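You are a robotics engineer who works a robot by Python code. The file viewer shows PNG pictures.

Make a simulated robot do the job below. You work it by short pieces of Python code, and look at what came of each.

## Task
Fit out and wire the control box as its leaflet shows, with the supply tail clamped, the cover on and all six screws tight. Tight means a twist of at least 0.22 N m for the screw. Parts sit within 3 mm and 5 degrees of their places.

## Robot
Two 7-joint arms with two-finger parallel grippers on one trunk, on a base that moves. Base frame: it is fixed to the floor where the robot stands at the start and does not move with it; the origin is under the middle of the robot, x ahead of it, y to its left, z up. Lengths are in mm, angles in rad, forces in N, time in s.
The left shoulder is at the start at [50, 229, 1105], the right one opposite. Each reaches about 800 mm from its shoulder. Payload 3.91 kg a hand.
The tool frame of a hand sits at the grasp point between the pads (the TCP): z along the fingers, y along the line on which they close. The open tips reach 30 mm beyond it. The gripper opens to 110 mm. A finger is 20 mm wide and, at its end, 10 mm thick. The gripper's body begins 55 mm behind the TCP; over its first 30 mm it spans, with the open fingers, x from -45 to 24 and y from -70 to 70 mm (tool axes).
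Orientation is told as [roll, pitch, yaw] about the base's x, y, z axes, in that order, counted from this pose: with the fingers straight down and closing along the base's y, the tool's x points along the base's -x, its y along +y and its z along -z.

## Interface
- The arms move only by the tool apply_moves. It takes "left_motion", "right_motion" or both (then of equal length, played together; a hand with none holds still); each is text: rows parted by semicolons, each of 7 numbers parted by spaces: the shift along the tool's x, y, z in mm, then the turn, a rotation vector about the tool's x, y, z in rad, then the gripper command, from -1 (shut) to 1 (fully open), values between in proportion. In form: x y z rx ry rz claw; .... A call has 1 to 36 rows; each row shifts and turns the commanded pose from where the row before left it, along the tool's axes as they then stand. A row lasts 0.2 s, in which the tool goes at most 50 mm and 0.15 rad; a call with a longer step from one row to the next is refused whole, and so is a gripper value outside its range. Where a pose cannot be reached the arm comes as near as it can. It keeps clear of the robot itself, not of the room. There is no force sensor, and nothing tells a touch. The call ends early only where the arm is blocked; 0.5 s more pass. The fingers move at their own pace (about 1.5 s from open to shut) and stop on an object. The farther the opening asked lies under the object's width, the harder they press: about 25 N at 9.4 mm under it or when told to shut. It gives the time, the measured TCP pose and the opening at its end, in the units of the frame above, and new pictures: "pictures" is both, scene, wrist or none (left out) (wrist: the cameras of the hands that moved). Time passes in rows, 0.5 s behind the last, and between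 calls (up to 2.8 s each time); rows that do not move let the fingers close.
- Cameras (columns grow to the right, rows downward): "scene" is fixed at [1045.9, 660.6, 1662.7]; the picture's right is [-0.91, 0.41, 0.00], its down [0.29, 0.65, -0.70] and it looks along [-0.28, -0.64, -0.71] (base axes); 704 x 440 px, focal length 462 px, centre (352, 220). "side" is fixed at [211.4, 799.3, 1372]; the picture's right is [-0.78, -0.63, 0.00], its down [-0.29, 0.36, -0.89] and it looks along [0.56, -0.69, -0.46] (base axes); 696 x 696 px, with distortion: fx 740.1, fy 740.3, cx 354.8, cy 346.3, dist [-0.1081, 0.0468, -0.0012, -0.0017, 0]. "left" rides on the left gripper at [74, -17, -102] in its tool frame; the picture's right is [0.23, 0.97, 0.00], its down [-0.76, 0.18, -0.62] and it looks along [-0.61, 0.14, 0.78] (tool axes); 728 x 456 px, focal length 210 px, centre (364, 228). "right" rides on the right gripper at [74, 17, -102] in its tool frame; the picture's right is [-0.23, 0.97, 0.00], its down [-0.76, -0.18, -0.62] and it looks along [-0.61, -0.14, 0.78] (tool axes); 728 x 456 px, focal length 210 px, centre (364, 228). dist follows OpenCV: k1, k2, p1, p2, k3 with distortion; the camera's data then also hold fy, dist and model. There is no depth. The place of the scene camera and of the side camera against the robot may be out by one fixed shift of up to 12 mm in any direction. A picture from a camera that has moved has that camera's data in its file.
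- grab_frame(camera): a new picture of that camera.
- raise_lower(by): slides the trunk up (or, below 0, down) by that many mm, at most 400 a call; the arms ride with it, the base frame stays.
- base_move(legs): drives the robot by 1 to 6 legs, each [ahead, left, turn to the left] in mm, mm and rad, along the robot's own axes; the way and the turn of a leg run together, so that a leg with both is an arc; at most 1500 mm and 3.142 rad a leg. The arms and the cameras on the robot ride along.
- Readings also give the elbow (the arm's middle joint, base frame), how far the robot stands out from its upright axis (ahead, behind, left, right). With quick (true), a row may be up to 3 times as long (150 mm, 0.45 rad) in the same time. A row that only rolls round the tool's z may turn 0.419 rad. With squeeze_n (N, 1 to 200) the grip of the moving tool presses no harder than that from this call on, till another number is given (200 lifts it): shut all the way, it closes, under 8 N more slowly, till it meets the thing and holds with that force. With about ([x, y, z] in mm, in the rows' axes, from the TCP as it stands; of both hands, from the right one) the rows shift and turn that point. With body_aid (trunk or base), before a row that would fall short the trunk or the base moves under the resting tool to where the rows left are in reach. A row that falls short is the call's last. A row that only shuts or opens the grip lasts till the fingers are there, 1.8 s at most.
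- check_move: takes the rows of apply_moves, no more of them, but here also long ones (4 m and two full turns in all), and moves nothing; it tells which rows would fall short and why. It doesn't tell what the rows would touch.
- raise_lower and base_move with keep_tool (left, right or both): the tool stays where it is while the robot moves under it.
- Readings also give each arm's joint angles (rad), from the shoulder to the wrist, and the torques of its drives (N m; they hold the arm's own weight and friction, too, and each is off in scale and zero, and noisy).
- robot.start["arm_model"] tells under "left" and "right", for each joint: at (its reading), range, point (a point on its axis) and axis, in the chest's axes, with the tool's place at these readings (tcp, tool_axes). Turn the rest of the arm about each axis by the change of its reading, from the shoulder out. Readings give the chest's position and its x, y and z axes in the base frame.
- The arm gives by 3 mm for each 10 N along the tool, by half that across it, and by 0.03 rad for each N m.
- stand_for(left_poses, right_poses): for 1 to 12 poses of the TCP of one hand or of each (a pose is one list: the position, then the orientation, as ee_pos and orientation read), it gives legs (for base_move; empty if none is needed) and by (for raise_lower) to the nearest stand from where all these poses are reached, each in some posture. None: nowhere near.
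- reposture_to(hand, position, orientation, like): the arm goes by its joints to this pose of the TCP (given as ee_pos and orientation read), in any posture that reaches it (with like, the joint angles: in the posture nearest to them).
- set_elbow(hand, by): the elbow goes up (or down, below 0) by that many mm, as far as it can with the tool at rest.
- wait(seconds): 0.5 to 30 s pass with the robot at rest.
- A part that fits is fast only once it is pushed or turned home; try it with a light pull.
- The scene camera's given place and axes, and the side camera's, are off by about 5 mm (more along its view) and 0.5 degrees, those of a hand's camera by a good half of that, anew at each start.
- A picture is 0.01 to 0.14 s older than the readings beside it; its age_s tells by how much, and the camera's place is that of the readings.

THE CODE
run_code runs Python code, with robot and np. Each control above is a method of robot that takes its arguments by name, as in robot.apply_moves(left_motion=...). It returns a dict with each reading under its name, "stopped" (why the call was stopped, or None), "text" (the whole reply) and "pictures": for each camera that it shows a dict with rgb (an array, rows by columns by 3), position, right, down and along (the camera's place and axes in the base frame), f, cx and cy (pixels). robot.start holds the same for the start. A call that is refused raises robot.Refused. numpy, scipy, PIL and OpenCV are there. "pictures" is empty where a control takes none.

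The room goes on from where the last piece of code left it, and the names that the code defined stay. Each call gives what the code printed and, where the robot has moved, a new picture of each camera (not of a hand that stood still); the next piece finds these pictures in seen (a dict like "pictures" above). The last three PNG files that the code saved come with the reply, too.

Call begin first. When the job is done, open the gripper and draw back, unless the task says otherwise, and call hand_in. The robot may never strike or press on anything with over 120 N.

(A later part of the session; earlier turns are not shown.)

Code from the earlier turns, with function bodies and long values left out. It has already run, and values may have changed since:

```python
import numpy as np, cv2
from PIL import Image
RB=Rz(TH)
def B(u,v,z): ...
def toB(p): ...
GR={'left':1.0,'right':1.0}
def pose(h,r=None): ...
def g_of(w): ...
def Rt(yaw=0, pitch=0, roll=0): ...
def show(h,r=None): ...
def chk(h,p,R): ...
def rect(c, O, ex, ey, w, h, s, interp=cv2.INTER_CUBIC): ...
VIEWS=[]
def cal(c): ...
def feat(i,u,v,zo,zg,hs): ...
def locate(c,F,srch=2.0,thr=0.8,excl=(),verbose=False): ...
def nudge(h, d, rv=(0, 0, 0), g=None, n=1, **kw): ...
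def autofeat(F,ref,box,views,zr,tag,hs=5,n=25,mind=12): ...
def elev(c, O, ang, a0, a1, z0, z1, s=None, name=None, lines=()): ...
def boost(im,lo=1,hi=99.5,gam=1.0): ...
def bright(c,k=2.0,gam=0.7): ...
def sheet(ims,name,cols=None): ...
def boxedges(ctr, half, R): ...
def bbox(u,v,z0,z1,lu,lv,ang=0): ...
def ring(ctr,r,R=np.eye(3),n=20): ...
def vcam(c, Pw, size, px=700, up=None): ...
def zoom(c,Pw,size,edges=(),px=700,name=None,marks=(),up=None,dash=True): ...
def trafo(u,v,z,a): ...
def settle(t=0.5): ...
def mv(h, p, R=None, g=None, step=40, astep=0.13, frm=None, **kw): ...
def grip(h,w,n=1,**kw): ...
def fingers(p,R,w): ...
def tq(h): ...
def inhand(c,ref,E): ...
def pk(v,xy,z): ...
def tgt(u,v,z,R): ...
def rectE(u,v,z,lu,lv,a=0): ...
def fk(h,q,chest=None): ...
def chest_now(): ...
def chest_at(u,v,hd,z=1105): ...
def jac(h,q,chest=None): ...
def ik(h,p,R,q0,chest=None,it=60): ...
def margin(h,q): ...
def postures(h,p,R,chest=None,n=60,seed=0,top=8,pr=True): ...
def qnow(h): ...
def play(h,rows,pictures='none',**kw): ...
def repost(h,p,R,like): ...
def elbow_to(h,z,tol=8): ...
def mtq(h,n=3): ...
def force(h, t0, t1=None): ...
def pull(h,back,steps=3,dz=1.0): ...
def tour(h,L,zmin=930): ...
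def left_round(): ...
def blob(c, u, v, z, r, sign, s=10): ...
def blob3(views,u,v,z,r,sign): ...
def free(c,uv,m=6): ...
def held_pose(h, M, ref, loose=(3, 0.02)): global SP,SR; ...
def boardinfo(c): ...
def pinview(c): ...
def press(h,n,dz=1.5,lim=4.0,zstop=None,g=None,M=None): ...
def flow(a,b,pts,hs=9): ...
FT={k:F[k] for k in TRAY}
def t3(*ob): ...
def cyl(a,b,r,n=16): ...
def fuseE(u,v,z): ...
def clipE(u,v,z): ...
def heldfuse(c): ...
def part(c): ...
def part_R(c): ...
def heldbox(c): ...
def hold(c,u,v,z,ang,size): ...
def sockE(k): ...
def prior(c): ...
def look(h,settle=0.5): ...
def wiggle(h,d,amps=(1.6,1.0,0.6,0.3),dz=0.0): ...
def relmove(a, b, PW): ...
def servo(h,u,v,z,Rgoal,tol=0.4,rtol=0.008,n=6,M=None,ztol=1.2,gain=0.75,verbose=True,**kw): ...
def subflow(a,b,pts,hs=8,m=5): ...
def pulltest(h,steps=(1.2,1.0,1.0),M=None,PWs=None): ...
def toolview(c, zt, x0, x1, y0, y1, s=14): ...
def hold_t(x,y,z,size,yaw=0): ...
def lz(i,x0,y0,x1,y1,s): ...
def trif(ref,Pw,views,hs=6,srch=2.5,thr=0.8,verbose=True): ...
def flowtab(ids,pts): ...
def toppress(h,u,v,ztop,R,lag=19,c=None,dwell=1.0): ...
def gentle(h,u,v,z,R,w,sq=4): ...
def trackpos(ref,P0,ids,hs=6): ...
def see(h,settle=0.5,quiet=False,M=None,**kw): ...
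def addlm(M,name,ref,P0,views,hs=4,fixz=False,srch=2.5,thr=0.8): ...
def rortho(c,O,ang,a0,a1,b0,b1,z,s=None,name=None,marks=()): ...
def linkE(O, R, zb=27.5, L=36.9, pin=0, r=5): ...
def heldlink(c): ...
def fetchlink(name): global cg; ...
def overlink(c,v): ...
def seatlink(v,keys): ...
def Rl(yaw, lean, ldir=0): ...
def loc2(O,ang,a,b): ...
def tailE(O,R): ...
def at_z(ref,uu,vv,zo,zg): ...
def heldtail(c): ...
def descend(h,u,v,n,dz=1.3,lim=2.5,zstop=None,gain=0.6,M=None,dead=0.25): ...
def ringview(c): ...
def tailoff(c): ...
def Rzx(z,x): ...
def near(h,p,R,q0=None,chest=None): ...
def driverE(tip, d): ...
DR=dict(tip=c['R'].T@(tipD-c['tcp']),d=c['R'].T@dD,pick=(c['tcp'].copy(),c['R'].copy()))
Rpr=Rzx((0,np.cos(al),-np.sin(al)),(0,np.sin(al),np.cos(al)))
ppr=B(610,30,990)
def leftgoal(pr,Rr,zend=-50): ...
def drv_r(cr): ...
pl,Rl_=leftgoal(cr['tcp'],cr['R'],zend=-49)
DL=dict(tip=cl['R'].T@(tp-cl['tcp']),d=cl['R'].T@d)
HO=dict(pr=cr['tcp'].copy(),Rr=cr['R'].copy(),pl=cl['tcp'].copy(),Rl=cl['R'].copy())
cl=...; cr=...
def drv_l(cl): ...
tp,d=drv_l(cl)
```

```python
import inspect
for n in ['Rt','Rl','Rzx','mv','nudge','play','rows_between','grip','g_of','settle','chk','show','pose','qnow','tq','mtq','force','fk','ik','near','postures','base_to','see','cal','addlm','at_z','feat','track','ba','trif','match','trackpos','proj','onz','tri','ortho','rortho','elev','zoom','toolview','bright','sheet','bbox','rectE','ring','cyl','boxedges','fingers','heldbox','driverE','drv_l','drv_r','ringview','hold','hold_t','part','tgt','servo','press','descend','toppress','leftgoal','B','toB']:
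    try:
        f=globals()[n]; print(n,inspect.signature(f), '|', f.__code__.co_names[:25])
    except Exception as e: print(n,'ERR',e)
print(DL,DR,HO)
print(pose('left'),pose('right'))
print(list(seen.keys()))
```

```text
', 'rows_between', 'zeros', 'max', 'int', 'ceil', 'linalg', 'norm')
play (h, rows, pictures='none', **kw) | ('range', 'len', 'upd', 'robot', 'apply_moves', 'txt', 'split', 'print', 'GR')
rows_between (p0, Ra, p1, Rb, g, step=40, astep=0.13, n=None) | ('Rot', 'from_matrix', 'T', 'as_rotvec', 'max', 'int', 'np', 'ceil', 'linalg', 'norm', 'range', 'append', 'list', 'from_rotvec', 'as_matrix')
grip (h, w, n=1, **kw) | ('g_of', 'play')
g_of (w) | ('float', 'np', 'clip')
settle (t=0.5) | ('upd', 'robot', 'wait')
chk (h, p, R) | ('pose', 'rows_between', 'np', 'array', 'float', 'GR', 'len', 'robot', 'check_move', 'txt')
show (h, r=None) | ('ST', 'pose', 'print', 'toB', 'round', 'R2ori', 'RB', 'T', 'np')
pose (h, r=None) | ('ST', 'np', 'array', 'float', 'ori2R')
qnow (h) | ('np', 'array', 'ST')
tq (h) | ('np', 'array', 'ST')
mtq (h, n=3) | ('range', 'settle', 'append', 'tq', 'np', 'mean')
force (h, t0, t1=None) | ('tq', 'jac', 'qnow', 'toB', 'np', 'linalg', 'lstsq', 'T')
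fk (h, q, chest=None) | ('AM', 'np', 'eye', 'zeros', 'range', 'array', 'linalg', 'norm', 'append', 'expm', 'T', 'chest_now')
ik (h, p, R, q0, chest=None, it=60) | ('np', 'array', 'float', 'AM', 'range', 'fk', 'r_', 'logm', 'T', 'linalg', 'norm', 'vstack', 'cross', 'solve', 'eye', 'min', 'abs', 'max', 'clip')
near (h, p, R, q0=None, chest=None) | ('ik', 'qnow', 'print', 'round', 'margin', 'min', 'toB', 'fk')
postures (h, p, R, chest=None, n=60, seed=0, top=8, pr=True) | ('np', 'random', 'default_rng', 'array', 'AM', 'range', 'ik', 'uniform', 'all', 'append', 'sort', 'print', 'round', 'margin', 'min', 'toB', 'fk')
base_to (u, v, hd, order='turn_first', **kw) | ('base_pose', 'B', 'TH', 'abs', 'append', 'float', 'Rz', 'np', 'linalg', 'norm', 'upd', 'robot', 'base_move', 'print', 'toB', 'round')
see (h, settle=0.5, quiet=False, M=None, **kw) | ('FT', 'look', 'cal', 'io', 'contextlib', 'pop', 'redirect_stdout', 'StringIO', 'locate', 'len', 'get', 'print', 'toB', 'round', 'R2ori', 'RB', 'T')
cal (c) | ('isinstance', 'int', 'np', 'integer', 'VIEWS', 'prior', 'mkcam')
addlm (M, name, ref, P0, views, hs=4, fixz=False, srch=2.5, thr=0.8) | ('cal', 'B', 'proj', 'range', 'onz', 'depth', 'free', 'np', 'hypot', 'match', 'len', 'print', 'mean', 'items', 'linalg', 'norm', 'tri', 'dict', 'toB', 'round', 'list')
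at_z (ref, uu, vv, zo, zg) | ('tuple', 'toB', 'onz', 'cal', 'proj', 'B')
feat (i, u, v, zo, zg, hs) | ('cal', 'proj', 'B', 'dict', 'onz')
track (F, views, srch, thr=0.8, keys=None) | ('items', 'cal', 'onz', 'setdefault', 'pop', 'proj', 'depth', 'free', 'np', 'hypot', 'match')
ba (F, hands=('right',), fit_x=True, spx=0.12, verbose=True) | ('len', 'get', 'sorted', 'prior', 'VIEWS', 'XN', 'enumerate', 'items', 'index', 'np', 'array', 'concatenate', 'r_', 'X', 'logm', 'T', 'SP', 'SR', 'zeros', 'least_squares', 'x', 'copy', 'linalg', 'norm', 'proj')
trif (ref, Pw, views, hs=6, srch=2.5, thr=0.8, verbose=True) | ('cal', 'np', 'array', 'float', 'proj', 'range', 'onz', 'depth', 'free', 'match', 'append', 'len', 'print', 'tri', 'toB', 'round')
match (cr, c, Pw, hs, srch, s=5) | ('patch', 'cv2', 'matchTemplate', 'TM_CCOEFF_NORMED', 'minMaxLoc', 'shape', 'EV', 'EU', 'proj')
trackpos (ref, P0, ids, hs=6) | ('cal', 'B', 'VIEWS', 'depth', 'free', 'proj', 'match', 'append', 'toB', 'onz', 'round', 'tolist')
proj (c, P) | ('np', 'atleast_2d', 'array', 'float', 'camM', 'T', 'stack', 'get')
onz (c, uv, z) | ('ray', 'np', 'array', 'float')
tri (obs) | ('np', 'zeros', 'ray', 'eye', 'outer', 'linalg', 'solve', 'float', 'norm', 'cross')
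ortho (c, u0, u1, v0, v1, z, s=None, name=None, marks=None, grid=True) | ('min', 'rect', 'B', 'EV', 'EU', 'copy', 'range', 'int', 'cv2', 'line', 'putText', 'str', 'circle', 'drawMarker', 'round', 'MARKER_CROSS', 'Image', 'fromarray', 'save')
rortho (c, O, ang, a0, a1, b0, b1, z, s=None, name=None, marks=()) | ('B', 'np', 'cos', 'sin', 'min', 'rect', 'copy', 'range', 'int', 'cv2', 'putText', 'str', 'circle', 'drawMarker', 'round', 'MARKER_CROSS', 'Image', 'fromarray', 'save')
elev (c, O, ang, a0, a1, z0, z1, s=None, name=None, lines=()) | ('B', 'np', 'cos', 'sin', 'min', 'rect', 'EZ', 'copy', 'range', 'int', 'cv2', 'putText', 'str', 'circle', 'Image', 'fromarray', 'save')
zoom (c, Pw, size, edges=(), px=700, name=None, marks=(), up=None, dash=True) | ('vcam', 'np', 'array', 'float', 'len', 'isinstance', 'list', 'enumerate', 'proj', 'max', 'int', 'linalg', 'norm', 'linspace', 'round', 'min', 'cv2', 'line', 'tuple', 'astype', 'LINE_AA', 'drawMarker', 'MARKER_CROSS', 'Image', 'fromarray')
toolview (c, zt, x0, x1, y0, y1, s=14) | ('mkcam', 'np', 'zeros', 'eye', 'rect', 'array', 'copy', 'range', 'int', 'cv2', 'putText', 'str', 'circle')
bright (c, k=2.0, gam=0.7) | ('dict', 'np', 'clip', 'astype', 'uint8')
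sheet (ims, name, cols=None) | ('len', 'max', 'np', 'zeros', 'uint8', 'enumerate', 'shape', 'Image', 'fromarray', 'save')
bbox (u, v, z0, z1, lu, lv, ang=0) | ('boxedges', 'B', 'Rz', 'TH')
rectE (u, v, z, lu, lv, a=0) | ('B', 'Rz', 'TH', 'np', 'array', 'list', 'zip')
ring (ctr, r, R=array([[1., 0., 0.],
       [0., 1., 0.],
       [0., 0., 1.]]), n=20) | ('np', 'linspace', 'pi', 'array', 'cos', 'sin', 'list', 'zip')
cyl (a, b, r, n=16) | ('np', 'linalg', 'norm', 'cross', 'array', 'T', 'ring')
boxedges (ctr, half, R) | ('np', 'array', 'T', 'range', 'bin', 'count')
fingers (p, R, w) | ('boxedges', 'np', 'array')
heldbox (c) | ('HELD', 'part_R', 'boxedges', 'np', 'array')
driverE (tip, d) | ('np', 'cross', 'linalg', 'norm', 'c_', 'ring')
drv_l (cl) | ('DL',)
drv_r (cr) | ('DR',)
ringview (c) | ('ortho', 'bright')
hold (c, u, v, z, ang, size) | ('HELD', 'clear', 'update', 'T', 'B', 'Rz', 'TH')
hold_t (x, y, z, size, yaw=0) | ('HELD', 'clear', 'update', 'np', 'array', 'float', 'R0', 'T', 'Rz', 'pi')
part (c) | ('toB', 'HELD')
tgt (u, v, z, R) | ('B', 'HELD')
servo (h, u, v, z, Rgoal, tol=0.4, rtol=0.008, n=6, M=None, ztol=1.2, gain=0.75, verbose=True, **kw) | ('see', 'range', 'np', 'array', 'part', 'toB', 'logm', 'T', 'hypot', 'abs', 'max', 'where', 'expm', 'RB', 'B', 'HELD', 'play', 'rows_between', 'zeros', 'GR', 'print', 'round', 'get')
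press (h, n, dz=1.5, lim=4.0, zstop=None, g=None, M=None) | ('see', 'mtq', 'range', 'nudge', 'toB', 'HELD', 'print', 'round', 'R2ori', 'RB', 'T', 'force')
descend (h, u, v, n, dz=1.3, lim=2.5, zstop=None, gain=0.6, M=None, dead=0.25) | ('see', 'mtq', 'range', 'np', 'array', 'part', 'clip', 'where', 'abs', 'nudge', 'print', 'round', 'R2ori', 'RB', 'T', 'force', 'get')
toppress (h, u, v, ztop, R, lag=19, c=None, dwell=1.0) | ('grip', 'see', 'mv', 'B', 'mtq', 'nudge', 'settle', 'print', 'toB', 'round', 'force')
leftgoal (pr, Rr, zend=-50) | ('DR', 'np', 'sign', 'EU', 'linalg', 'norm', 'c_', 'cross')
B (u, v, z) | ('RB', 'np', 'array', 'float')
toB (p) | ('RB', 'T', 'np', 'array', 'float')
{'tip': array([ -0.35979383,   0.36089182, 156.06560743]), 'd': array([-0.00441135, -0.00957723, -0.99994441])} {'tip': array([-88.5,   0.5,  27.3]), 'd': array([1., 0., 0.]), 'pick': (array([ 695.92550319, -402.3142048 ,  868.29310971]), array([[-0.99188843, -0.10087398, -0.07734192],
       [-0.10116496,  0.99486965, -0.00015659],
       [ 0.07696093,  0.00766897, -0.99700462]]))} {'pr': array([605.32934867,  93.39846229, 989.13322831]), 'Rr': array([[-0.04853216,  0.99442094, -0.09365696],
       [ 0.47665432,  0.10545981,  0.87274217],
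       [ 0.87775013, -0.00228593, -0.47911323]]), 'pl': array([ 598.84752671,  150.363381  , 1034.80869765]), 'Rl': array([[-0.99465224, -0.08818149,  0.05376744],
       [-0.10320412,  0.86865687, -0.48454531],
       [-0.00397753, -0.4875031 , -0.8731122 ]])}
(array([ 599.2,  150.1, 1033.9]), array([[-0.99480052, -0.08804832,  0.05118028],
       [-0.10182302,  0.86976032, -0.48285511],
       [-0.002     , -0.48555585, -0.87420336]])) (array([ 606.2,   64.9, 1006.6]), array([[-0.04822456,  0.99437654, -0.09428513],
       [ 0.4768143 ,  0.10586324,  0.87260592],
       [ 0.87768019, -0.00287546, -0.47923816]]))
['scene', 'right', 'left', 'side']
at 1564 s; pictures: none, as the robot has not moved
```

```python
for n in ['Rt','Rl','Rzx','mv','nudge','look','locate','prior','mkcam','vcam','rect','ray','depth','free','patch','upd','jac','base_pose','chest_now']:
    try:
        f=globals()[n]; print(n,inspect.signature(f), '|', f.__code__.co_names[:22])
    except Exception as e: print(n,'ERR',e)
print(GR, len(VIEWS)); print({k:(np.round(toB(v['P']),1) if 'P' in v else None, v.get('dead')) for k,v in FT.items()})
print(list(FT.values())[0].keys())
sheet([seen['left']['rgb'],seen['right']['rgb'],seen['scene']['rgb'],seen['side']['rgb']],'s.png',2)
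```

```text
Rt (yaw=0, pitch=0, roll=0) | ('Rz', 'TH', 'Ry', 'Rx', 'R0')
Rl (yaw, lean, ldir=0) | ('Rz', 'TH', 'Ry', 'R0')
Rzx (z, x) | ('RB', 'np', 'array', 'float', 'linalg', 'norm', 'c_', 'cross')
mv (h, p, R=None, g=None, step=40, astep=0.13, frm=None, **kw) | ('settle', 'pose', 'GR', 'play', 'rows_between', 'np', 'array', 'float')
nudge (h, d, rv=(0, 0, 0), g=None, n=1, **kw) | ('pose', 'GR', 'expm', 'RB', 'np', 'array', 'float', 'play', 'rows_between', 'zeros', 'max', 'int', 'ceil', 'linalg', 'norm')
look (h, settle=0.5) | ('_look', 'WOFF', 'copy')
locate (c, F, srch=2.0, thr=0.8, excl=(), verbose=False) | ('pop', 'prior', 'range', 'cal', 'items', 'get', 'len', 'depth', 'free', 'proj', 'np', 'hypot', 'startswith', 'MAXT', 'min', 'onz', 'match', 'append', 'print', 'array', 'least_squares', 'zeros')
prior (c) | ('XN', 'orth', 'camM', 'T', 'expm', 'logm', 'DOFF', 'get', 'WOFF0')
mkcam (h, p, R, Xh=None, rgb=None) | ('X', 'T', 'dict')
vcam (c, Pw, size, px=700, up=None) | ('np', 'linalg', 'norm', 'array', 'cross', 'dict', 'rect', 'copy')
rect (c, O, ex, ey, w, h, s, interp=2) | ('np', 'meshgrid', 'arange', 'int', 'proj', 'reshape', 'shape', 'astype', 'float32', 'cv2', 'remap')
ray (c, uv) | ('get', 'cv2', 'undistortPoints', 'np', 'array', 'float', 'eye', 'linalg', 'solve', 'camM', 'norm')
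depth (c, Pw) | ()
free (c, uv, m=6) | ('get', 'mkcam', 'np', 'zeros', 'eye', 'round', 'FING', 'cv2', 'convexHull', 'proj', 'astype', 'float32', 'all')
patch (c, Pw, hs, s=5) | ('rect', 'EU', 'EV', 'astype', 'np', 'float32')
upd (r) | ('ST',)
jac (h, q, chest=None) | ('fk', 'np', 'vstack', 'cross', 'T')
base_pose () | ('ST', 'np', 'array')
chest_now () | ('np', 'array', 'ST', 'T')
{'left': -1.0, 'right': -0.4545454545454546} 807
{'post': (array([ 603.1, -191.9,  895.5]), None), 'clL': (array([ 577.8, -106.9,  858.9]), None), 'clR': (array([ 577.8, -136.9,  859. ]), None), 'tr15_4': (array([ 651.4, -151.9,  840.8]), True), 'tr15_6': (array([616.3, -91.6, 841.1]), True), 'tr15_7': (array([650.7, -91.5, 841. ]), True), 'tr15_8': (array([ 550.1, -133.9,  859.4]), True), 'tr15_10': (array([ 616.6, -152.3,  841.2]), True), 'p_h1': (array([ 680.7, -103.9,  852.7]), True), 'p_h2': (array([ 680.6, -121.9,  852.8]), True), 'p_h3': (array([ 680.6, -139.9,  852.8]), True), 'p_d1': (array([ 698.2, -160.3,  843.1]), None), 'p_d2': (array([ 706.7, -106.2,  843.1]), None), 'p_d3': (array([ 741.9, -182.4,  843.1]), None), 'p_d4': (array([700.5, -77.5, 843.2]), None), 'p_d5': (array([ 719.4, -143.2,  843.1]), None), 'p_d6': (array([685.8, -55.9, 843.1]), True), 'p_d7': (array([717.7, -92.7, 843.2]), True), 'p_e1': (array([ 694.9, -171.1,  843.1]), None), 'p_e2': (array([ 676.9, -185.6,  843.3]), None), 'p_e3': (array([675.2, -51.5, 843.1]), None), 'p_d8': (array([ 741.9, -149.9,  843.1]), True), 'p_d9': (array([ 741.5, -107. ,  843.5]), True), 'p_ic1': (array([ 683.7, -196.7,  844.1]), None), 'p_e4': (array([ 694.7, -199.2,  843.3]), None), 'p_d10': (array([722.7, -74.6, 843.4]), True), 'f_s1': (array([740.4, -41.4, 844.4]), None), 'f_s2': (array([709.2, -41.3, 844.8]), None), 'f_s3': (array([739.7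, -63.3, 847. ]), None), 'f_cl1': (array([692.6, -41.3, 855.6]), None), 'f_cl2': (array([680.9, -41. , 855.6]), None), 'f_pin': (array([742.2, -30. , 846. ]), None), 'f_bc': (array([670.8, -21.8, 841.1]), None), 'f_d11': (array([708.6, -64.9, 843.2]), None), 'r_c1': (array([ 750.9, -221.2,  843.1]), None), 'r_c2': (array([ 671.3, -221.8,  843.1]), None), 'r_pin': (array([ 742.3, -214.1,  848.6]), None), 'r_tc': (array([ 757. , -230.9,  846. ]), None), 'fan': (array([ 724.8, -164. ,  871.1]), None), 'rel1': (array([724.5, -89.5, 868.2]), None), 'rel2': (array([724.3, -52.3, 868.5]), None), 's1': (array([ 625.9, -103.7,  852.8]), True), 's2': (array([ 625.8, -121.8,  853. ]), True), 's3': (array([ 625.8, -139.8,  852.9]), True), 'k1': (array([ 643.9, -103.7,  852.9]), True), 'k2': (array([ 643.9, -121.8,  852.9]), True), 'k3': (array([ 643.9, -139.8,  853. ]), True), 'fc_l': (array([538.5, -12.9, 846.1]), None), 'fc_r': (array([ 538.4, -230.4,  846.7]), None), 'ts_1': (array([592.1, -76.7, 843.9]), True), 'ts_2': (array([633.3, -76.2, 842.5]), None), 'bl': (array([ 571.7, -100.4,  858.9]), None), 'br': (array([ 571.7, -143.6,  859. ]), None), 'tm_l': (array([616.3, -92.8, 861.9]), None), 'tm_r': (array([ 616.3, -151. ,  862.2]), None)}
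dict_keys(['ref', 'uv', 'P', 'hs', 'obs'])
at 1564 s; pictures: s.png
```

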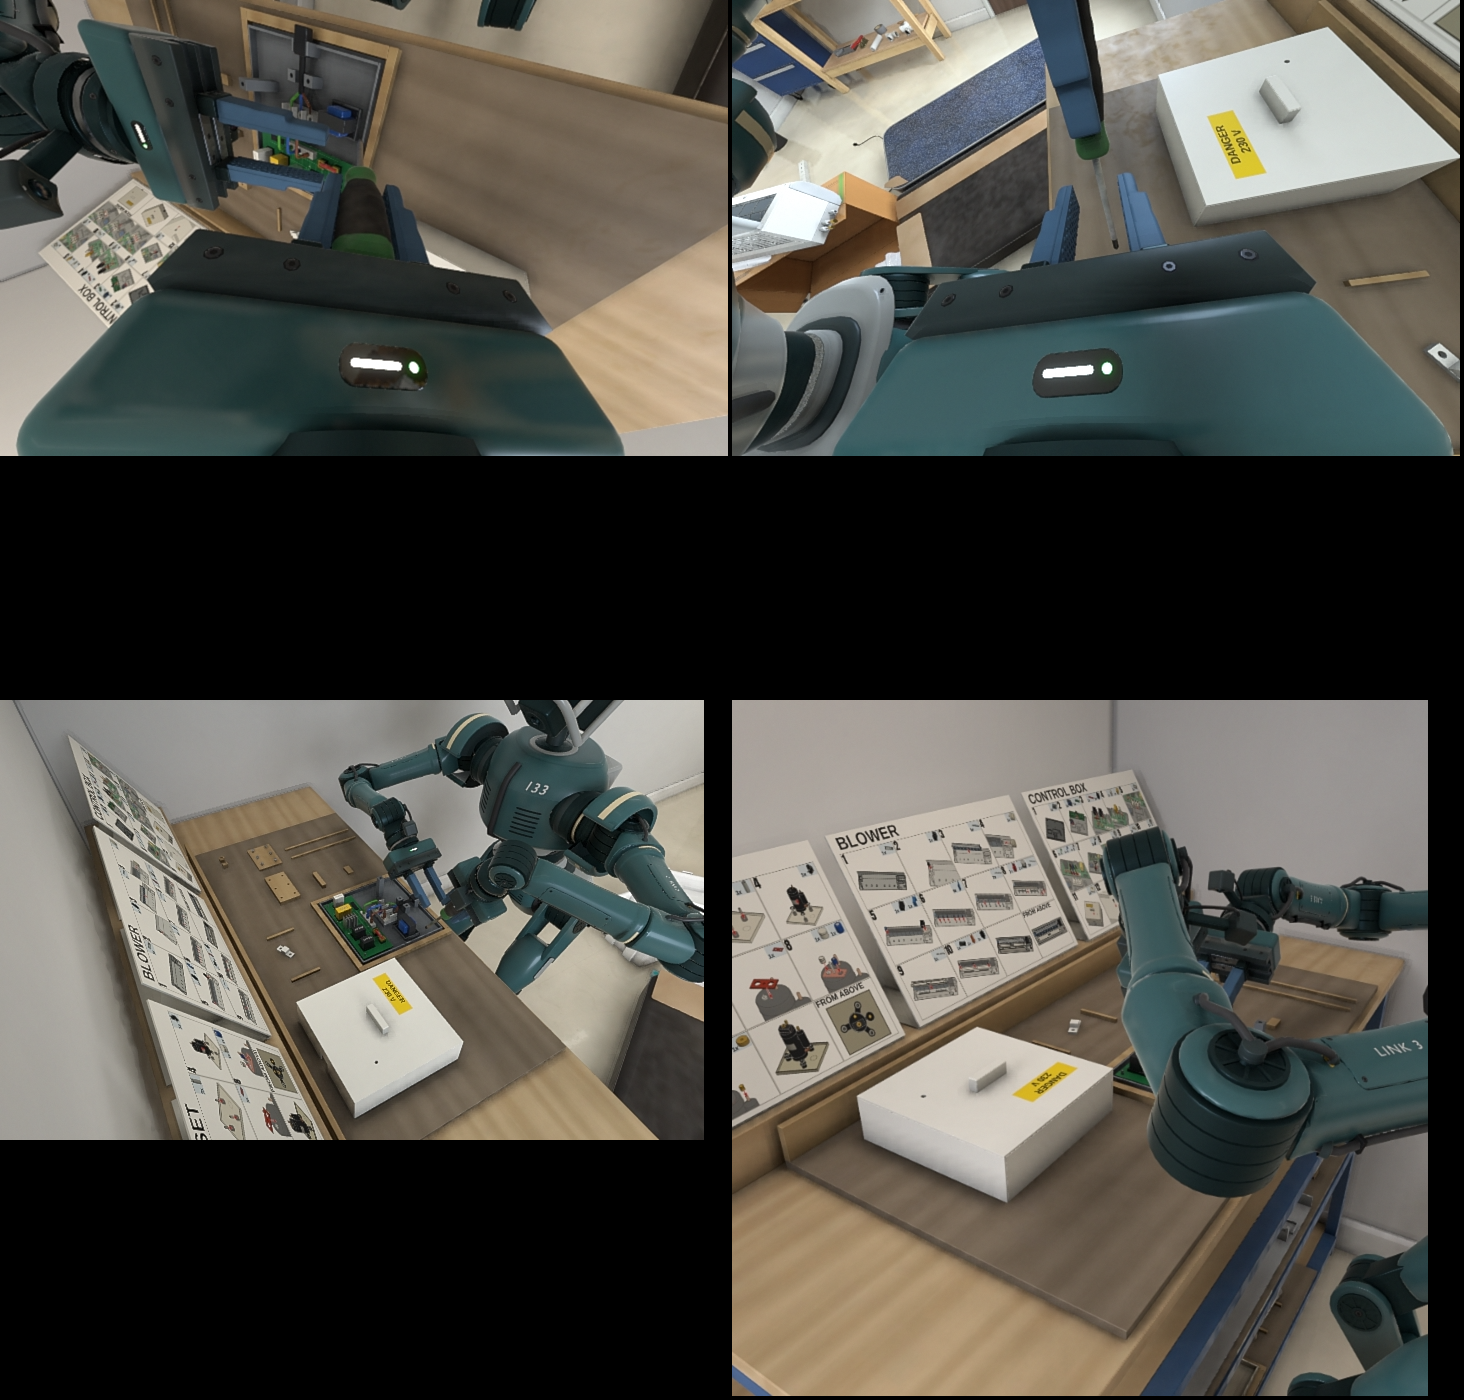

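```python
pr,Rr=pose('right')
mv('right',pr-50*Rr[:,2],Rr,g=g_of(70))
show('right')
print(chk('left',B(612,70,1100),Rt(0))['text'])
mv('left',B(612,90,1075),Rt(0,0,-0.25),step=25,astep=0.08)
mv('left',B(612,70,1100),Rt(0),step=25,astep=0.08)
settle()
show('left')
cr=look('right'); cl=look('left')
print(cr.keys())
sheet([cl['rgb'],cr['rgb']],'s.png',2)
```

```text
right uvz [ 611.2  -45.4 1031.1] ori [-0.004  1.071 -1.575] w 70.1 q [ 1.22  0.6  -1.1   1.99 -1.42  0.89 -0.34] el [ 512. -477. 1023.] t 1565.0 stop None
every row is in reach
left uvz [ 613.5   69.8 1100.2] ori [ 0.    -0.002 -0.002] w 29.0 q [ 1.96  0.71 -1.45  1.82 -1.18  1.85 -1.96] el [ 489.  328. 1199.] t 1568.9 stop None
dict_keys(['position', 'right', 'down', 'along', 'f', 'cx', 'cy', 'age_s', 'rgb', 'hand', 'tcp', 'R', 'id', 'w', 'woff'])
at 1570 s; pictures: scene, right, left, side, s.png
```

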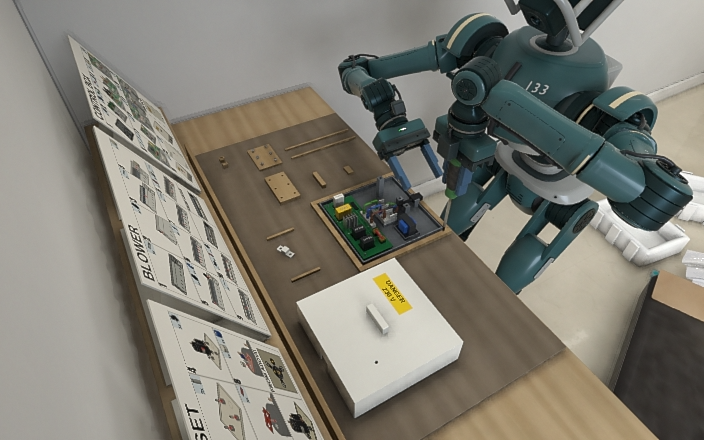

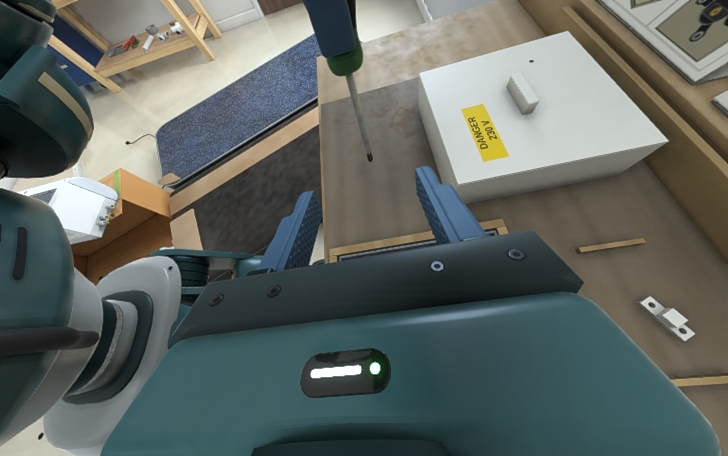

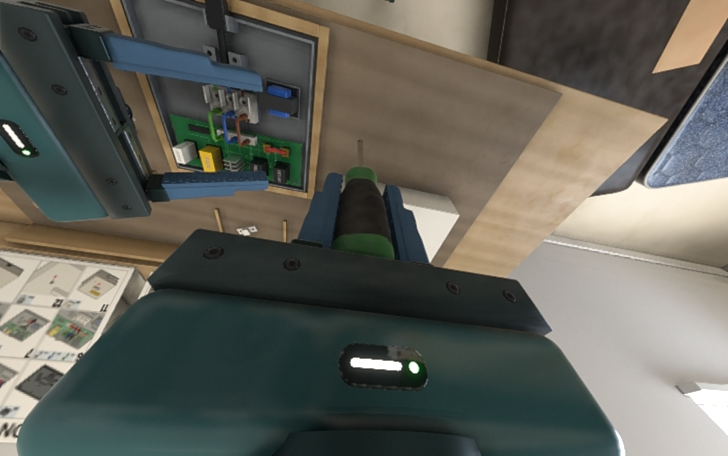

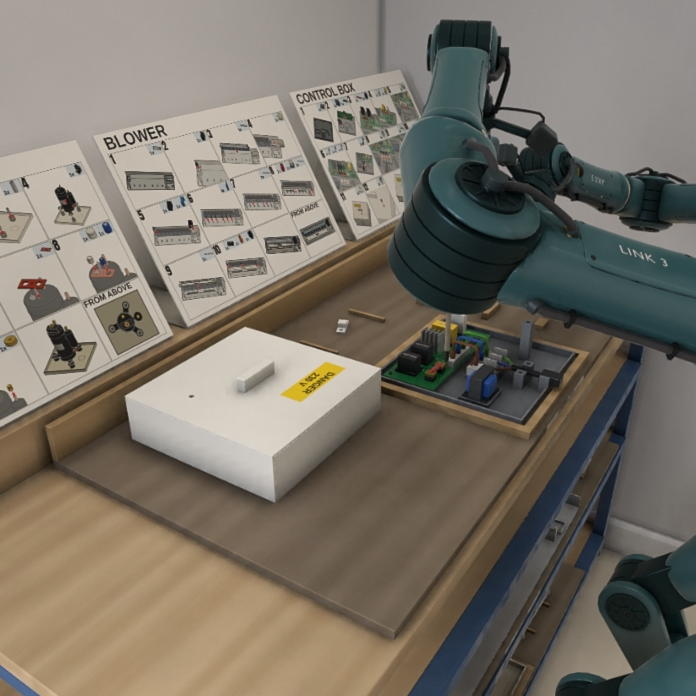

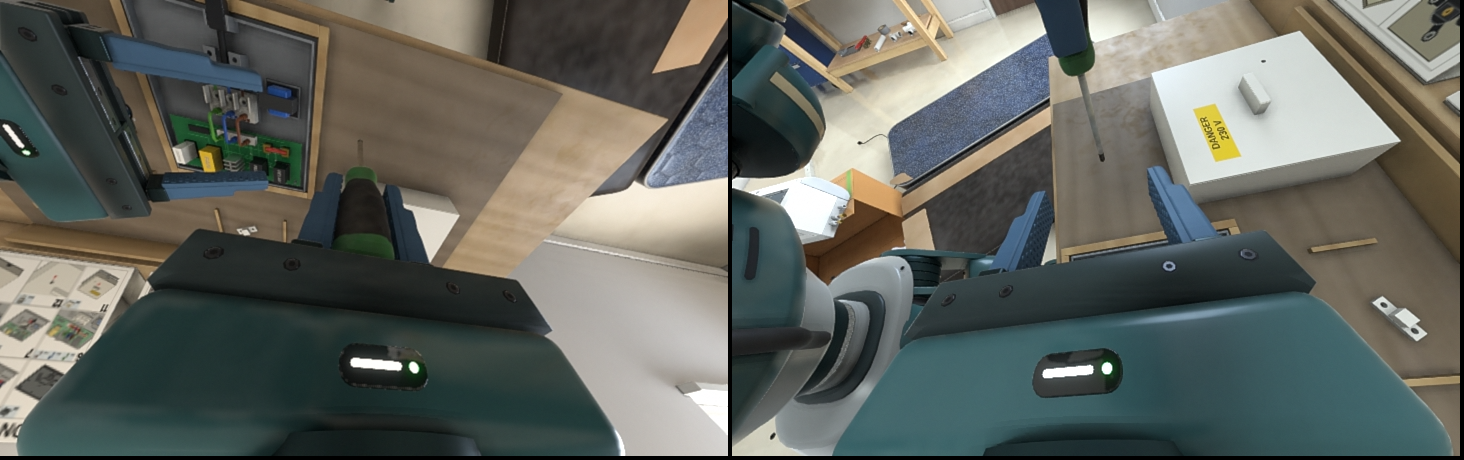

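```python
pr,Rr=pose('right')
mv('right',B(611,-45,960),Rr)
print(chk('left',B(612,-5,1150),Rt(0))['text'])
mv('left',B(612,40,1150),Rt(0),step=25)
mv('left',B(612,-5,1150),Rt(0),step=20)
settle()
show('left');show('right')
cr=look('right'); cl=look('left')
tip,d=drv_l(cl)
print(toB(tip), np.linalg.norm(tip-cr['position']))
sheet([zoom(cal(cr['id']),tip,40,[driverE(tip,d)],600),zoom(cal(cl['id']),tip,40,[driverE(tip,d)],600),zoom(cal(cr['id']),tip,20,[],600)],'s.png',3)
```

```text
every row is in reach
left uvz [ 609.8   -4.7 1149.1] ori [ 0.    -0.002 -0.002] w 29.1 q [ 2.15  0.47 -1.55  1.64 -1.03  1.8  -1.91] el [ 498.  266. 1257.] t 1574.9 stop None
right uvz [611.4 -44.6 960.1] ori [-0.005  1.071 -1.576] w 70.1 q [ 1.09  0.62 -1.18  1.97 -1.48  0.8  -0.46] el [ 496. -483.  988.] t 1574.9 stop None
[610.54469526  -4.28499525 993.03542428] 126.52805522686438
at 1576 s; pictures: scene, right, left, side, s.png
```

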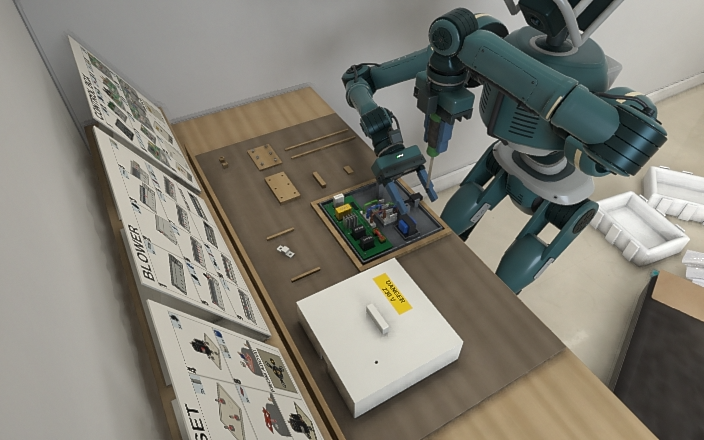

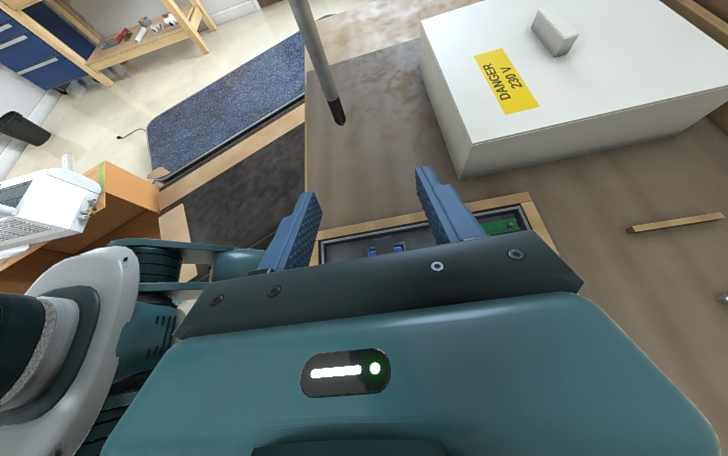

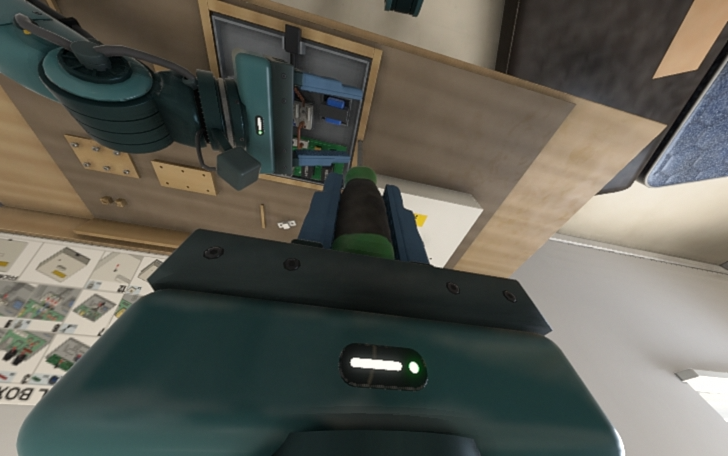

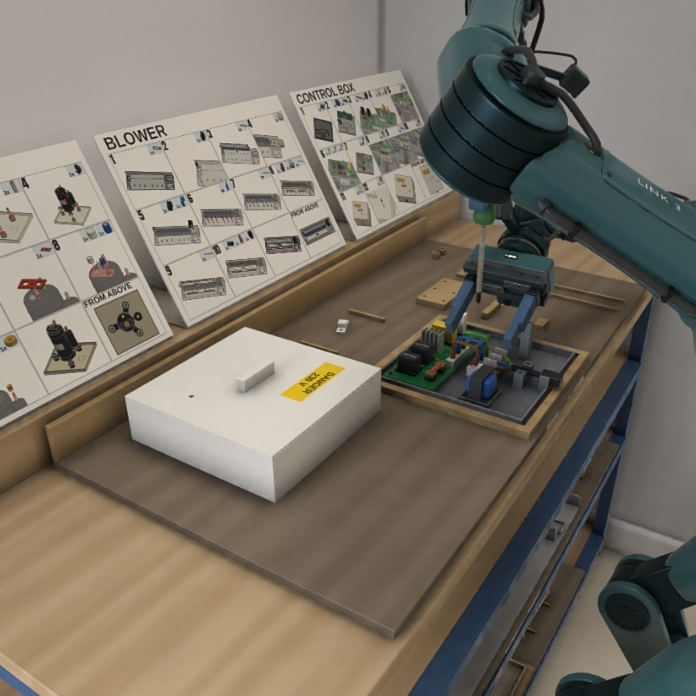

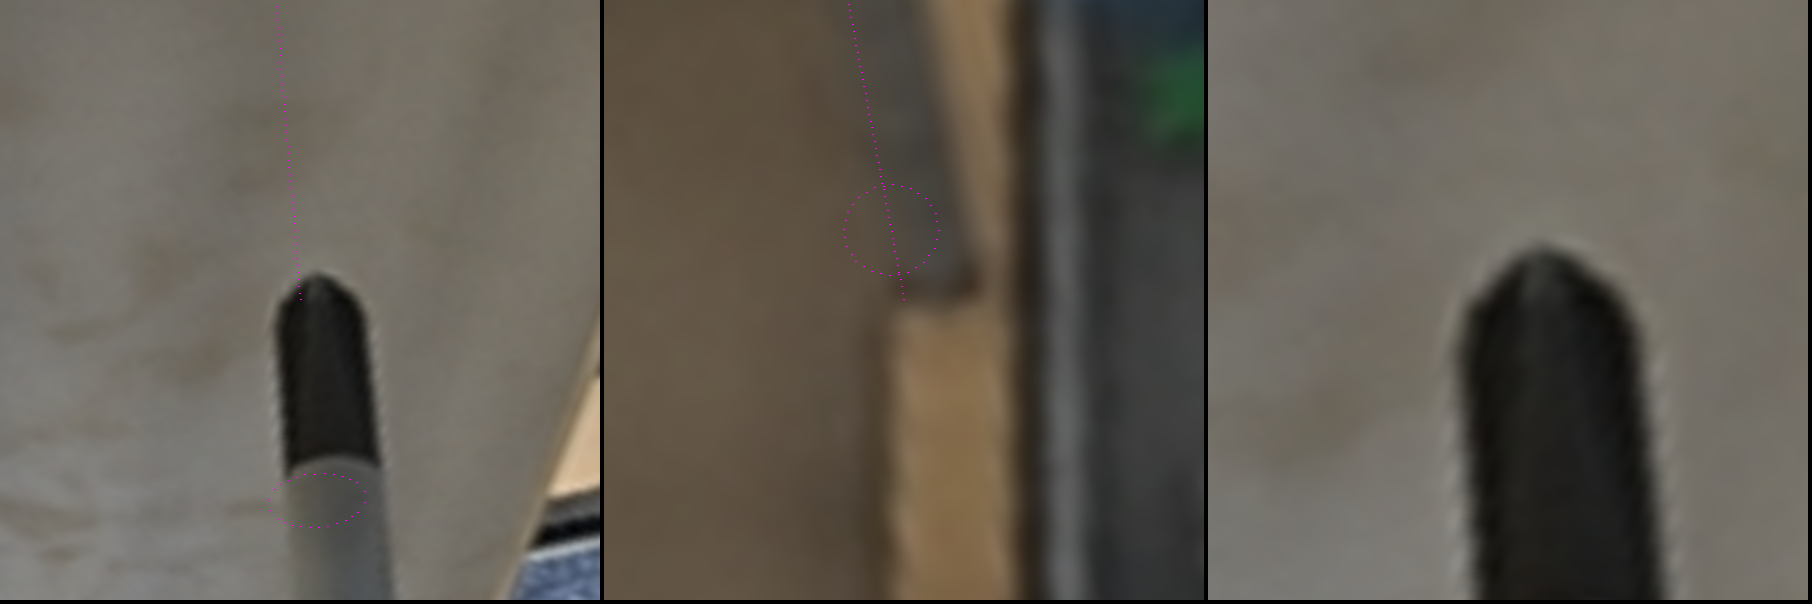

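```python
def roll(h,ang,step=0.39,dz=0,**kw):
    n=max(1,int(np.ceil(abs(ang)/step-1e-6)))
    return play(h,[[0,0,dz/n,0,0,ang/n,GR[h]]]*n,**kw)
def yawof(R):
    x=RB.T@R[:,0]; return np.arctan2(-x[1],-x[0])
RC=[]
def snap():
    cr=look('right'); cl=look('left',settle=0.5)
    RC.append((cr['id'],cl['id'],qnow('left').copy(),tq('left').copy()))
    print(np.round(toB(cl['tcp']),2),np.round(RB.T@cl['R'][:,2],4),round(yawof(cl['R']),3),np.round(qnow('left'),3),np.round(tq('left')[6],3))
roll('left',np.pi/4)
snap()
for k in range(6):
    roll('left',-np.pi/4)
    snap()
ims=[]
P0=drv_l(VIEWS[RC[1][1]])[0]
for a,b,q,t in RC:
    ims.append(zoom(bright(cal(a),1.5,0.8),P0+np.array([0,0,4]),24,[],480,marks=[P0]))
sheet(ims,'s.png',4)
```

```text
[ 609.23   -3.07 1147.9 ] [-0.0007 -0.0021 -1.    ] -0.781 [ 2.105  0.469 -1.494  1.639 -1.058  1.838 -2.669] -0.06
[ 609.55   -2.9  1149.4 ] [-0.001 -0.001 -1.   ] -0.002 [ 2.183  0.473 -1.599  1.639 -1.002  1.777 -1.929] -0.13
[ 609.74   -3.02 1149.4 ] [-0.0028 -0.     -1.    ] 0.787 [ 2.292  0.461 -1.745  1.635 -0.918  1.695 -1.201] -0.07
[ 609.88   -2.63 1149.7 ] [-0.007 -0.003 -1.   ] 1.571 [ 2.395  0.44  -1.881  1.634 -0.831  1.618 -0.482] -0.12
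[ 610.02   -3.25 1149.2 ] [-0.0042  0.0014 -1.    ] 2.357 [ 2.522  0.387 -2.058  1.634 -0.712  1.527  0.211] -0.07
[ 609.51   -3.3  1149.7 ] [-0.004  0.001 -1.   ] -3.14 [ 2.569  0.363 -2.119  1.634 -0.668  1.497  0.962] -0.02
[ 609.86   -2.83 1149.2 ] [-0.0014 -0.0014 -1.    ] -2.356 [ 2.585  0.358 -2.142  1.635 -0.651  1.485  1.733] -0.03
at 1590 s; pictures: scene, left, side, s.png
```

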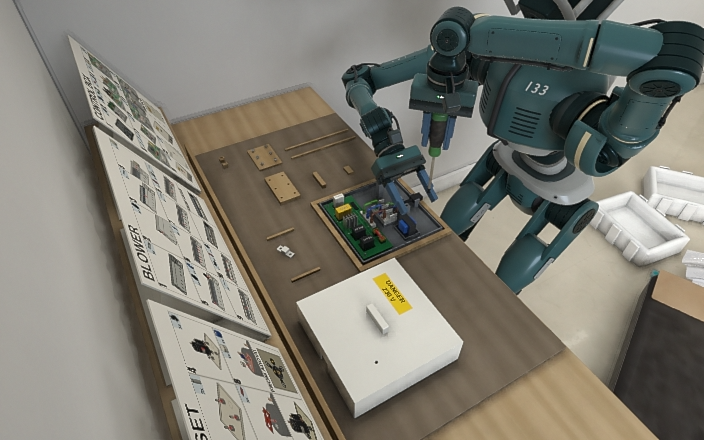

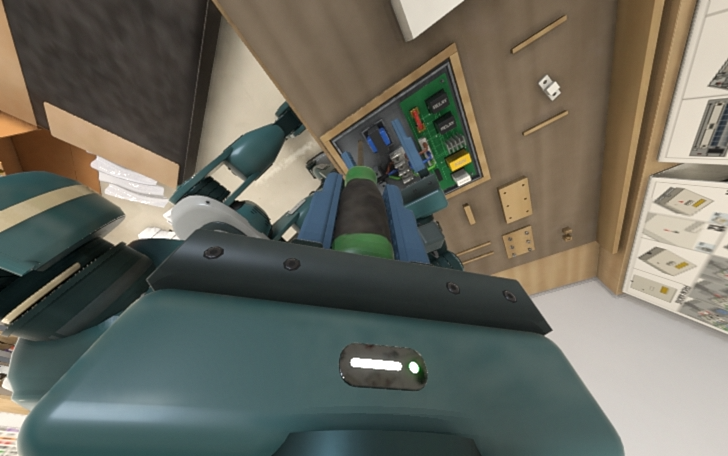

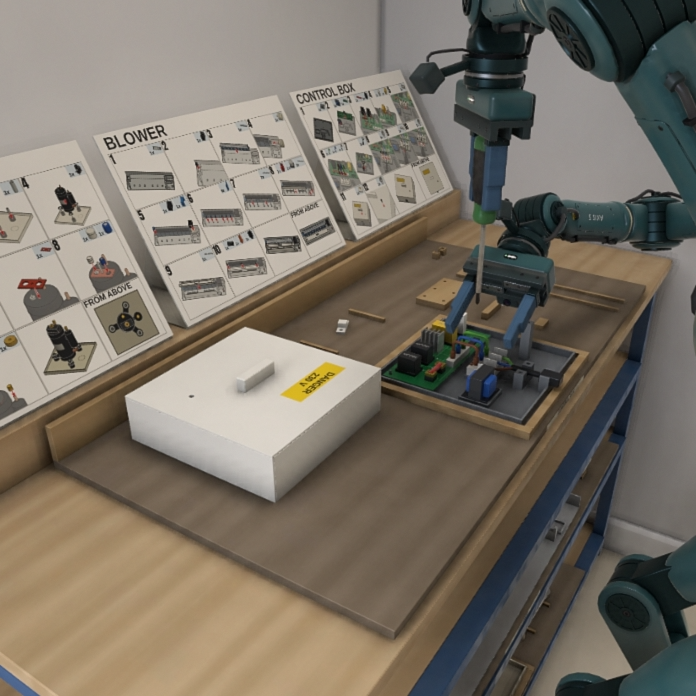

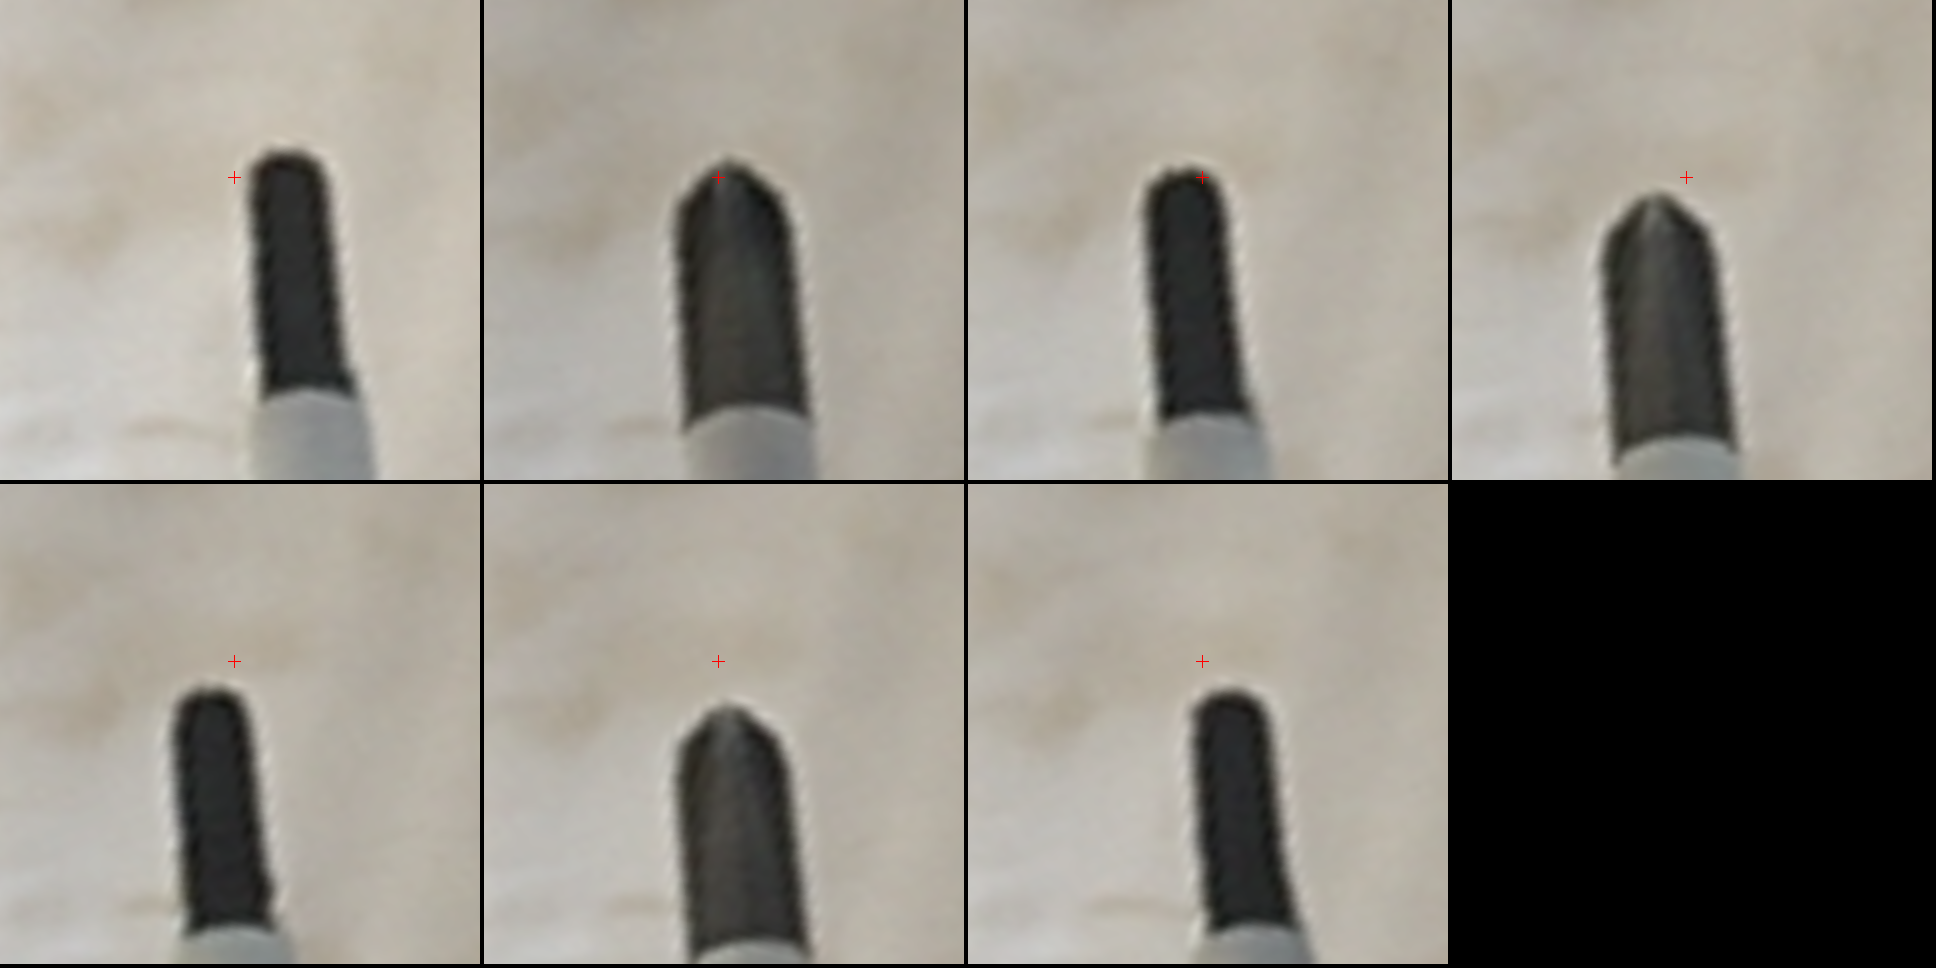

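```python
from scipy.optimize import least_squares
def tipmeas(c,P,d,s=20,dbg=None):
    # image plane through P containing the axis d (pointing tip->handle), facing the camera
    v=P-c['position']; v/=np.linalg.norm(v)
    ex=np.cross(d,v); ex/=np.linalg.norm(ex)
    O=P-8*ex-8*d
    im=rect(c,O,ex,d,16,36,s).astype(np.float32).mean(2)
    return im,ex,O
ims=[];MS=[]
for a,b,q,t in RC:
    c=cal(a); cl=VIEWS[b]; P,d=drv_l(cl)
    im,ex,O=tipmeas(c,P,d)
    bg=np.median(im[:40]); dk=np.percentile(im,3)
    m=np.clip((bg-im)/(bg-dk),0,1); 
    m=np.clip((m-0.3)/0.4,0,1)
    wid=m.sum(1)/20
    rows=np.where(wid>1.5)[0]
    r0=rows[0]
    seg=m[r0+100:r0+200]
    xc=((seg*np.arange(m.shape[1])).sum()/seg.sum())/20-8
    # black/grey boundary
    col=im[:,int((xc+8)*20)-15:int((xc+8)*20)+15].mean(1)
    rb=r0+200+np.argmax(np.diff(cv2.GaussianBlur(col[:,None],(1,21),5)[r0+200:,0]))
    MS.append((c,cl,P,d,ex,xc,r0/20-8,rb/20-8))
    print(round(yawof(cl['R']),2),round(xc,2),r0/20-8,rb/20-8,round(seg.sum(1).mean()/20,2))
    ims.append(np.repeat(np.clip(im*1.6,0,255).astype(np.uint8)[:,:,None],3,2))
sheet(ims,'s.png',4)
def res(x,pr=False):
    r=[]
    for c,cl,P,d,ex,xc,r0,rb in MS:
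        T=cl['tcp']+cl['R']@np.array([x[0],x[1],156.0])+RB@np.array([x[2],x[3],0])
        Q=P+xc*ex+(r0+7.5)*d
        ray_=Q-c['position']; ray_/=np.linalg.norm(ray_)
        r.append(np.dot(T+7.5*d-Q,ex))
        # boundary
        Q=P+xc*ex+rb*d
        ray_=Q-c['position']; ray_/=np.linalg.norm(ray_)
        e2=np.cross(ray_,ex)
        r.append(np.dot(T+x[4]*d-Q,e2))
    r.append(x[3]*0.01)
    return np.array(r)
o=least_squares(res,np.zeros(5)); print(o.x,np.round(o.fun,2))
```

```text
-0.78 2.27 0.8000000000000007 15.25 4.04
-0.0 0.48 -0.5499999999999998 14.0 5.83
0.79 -1.4 -0.6500000000000004 14.149999999999999 4.08
1.57 -2.88 0.9000000000000004 15.100000000000001 5.72
2.36 -2.27 2.1500000000000004 16.05 3.95
-3.14 -1.14 3.4000000000000004 16.75 5.54
-2.36 0.72 3.0500000000000007 16.6 3.95
[-0.08368642 -2.23242467 -2.3570724  14.46457164  6.14595733] [-0.24 -0.16  0.12  0.12  0.    0.02  0.19 -0.11 -0.26  0.06  0.   -0.03  0.19  0.12  0.14]
at 1590 s; pictures: s.png
```

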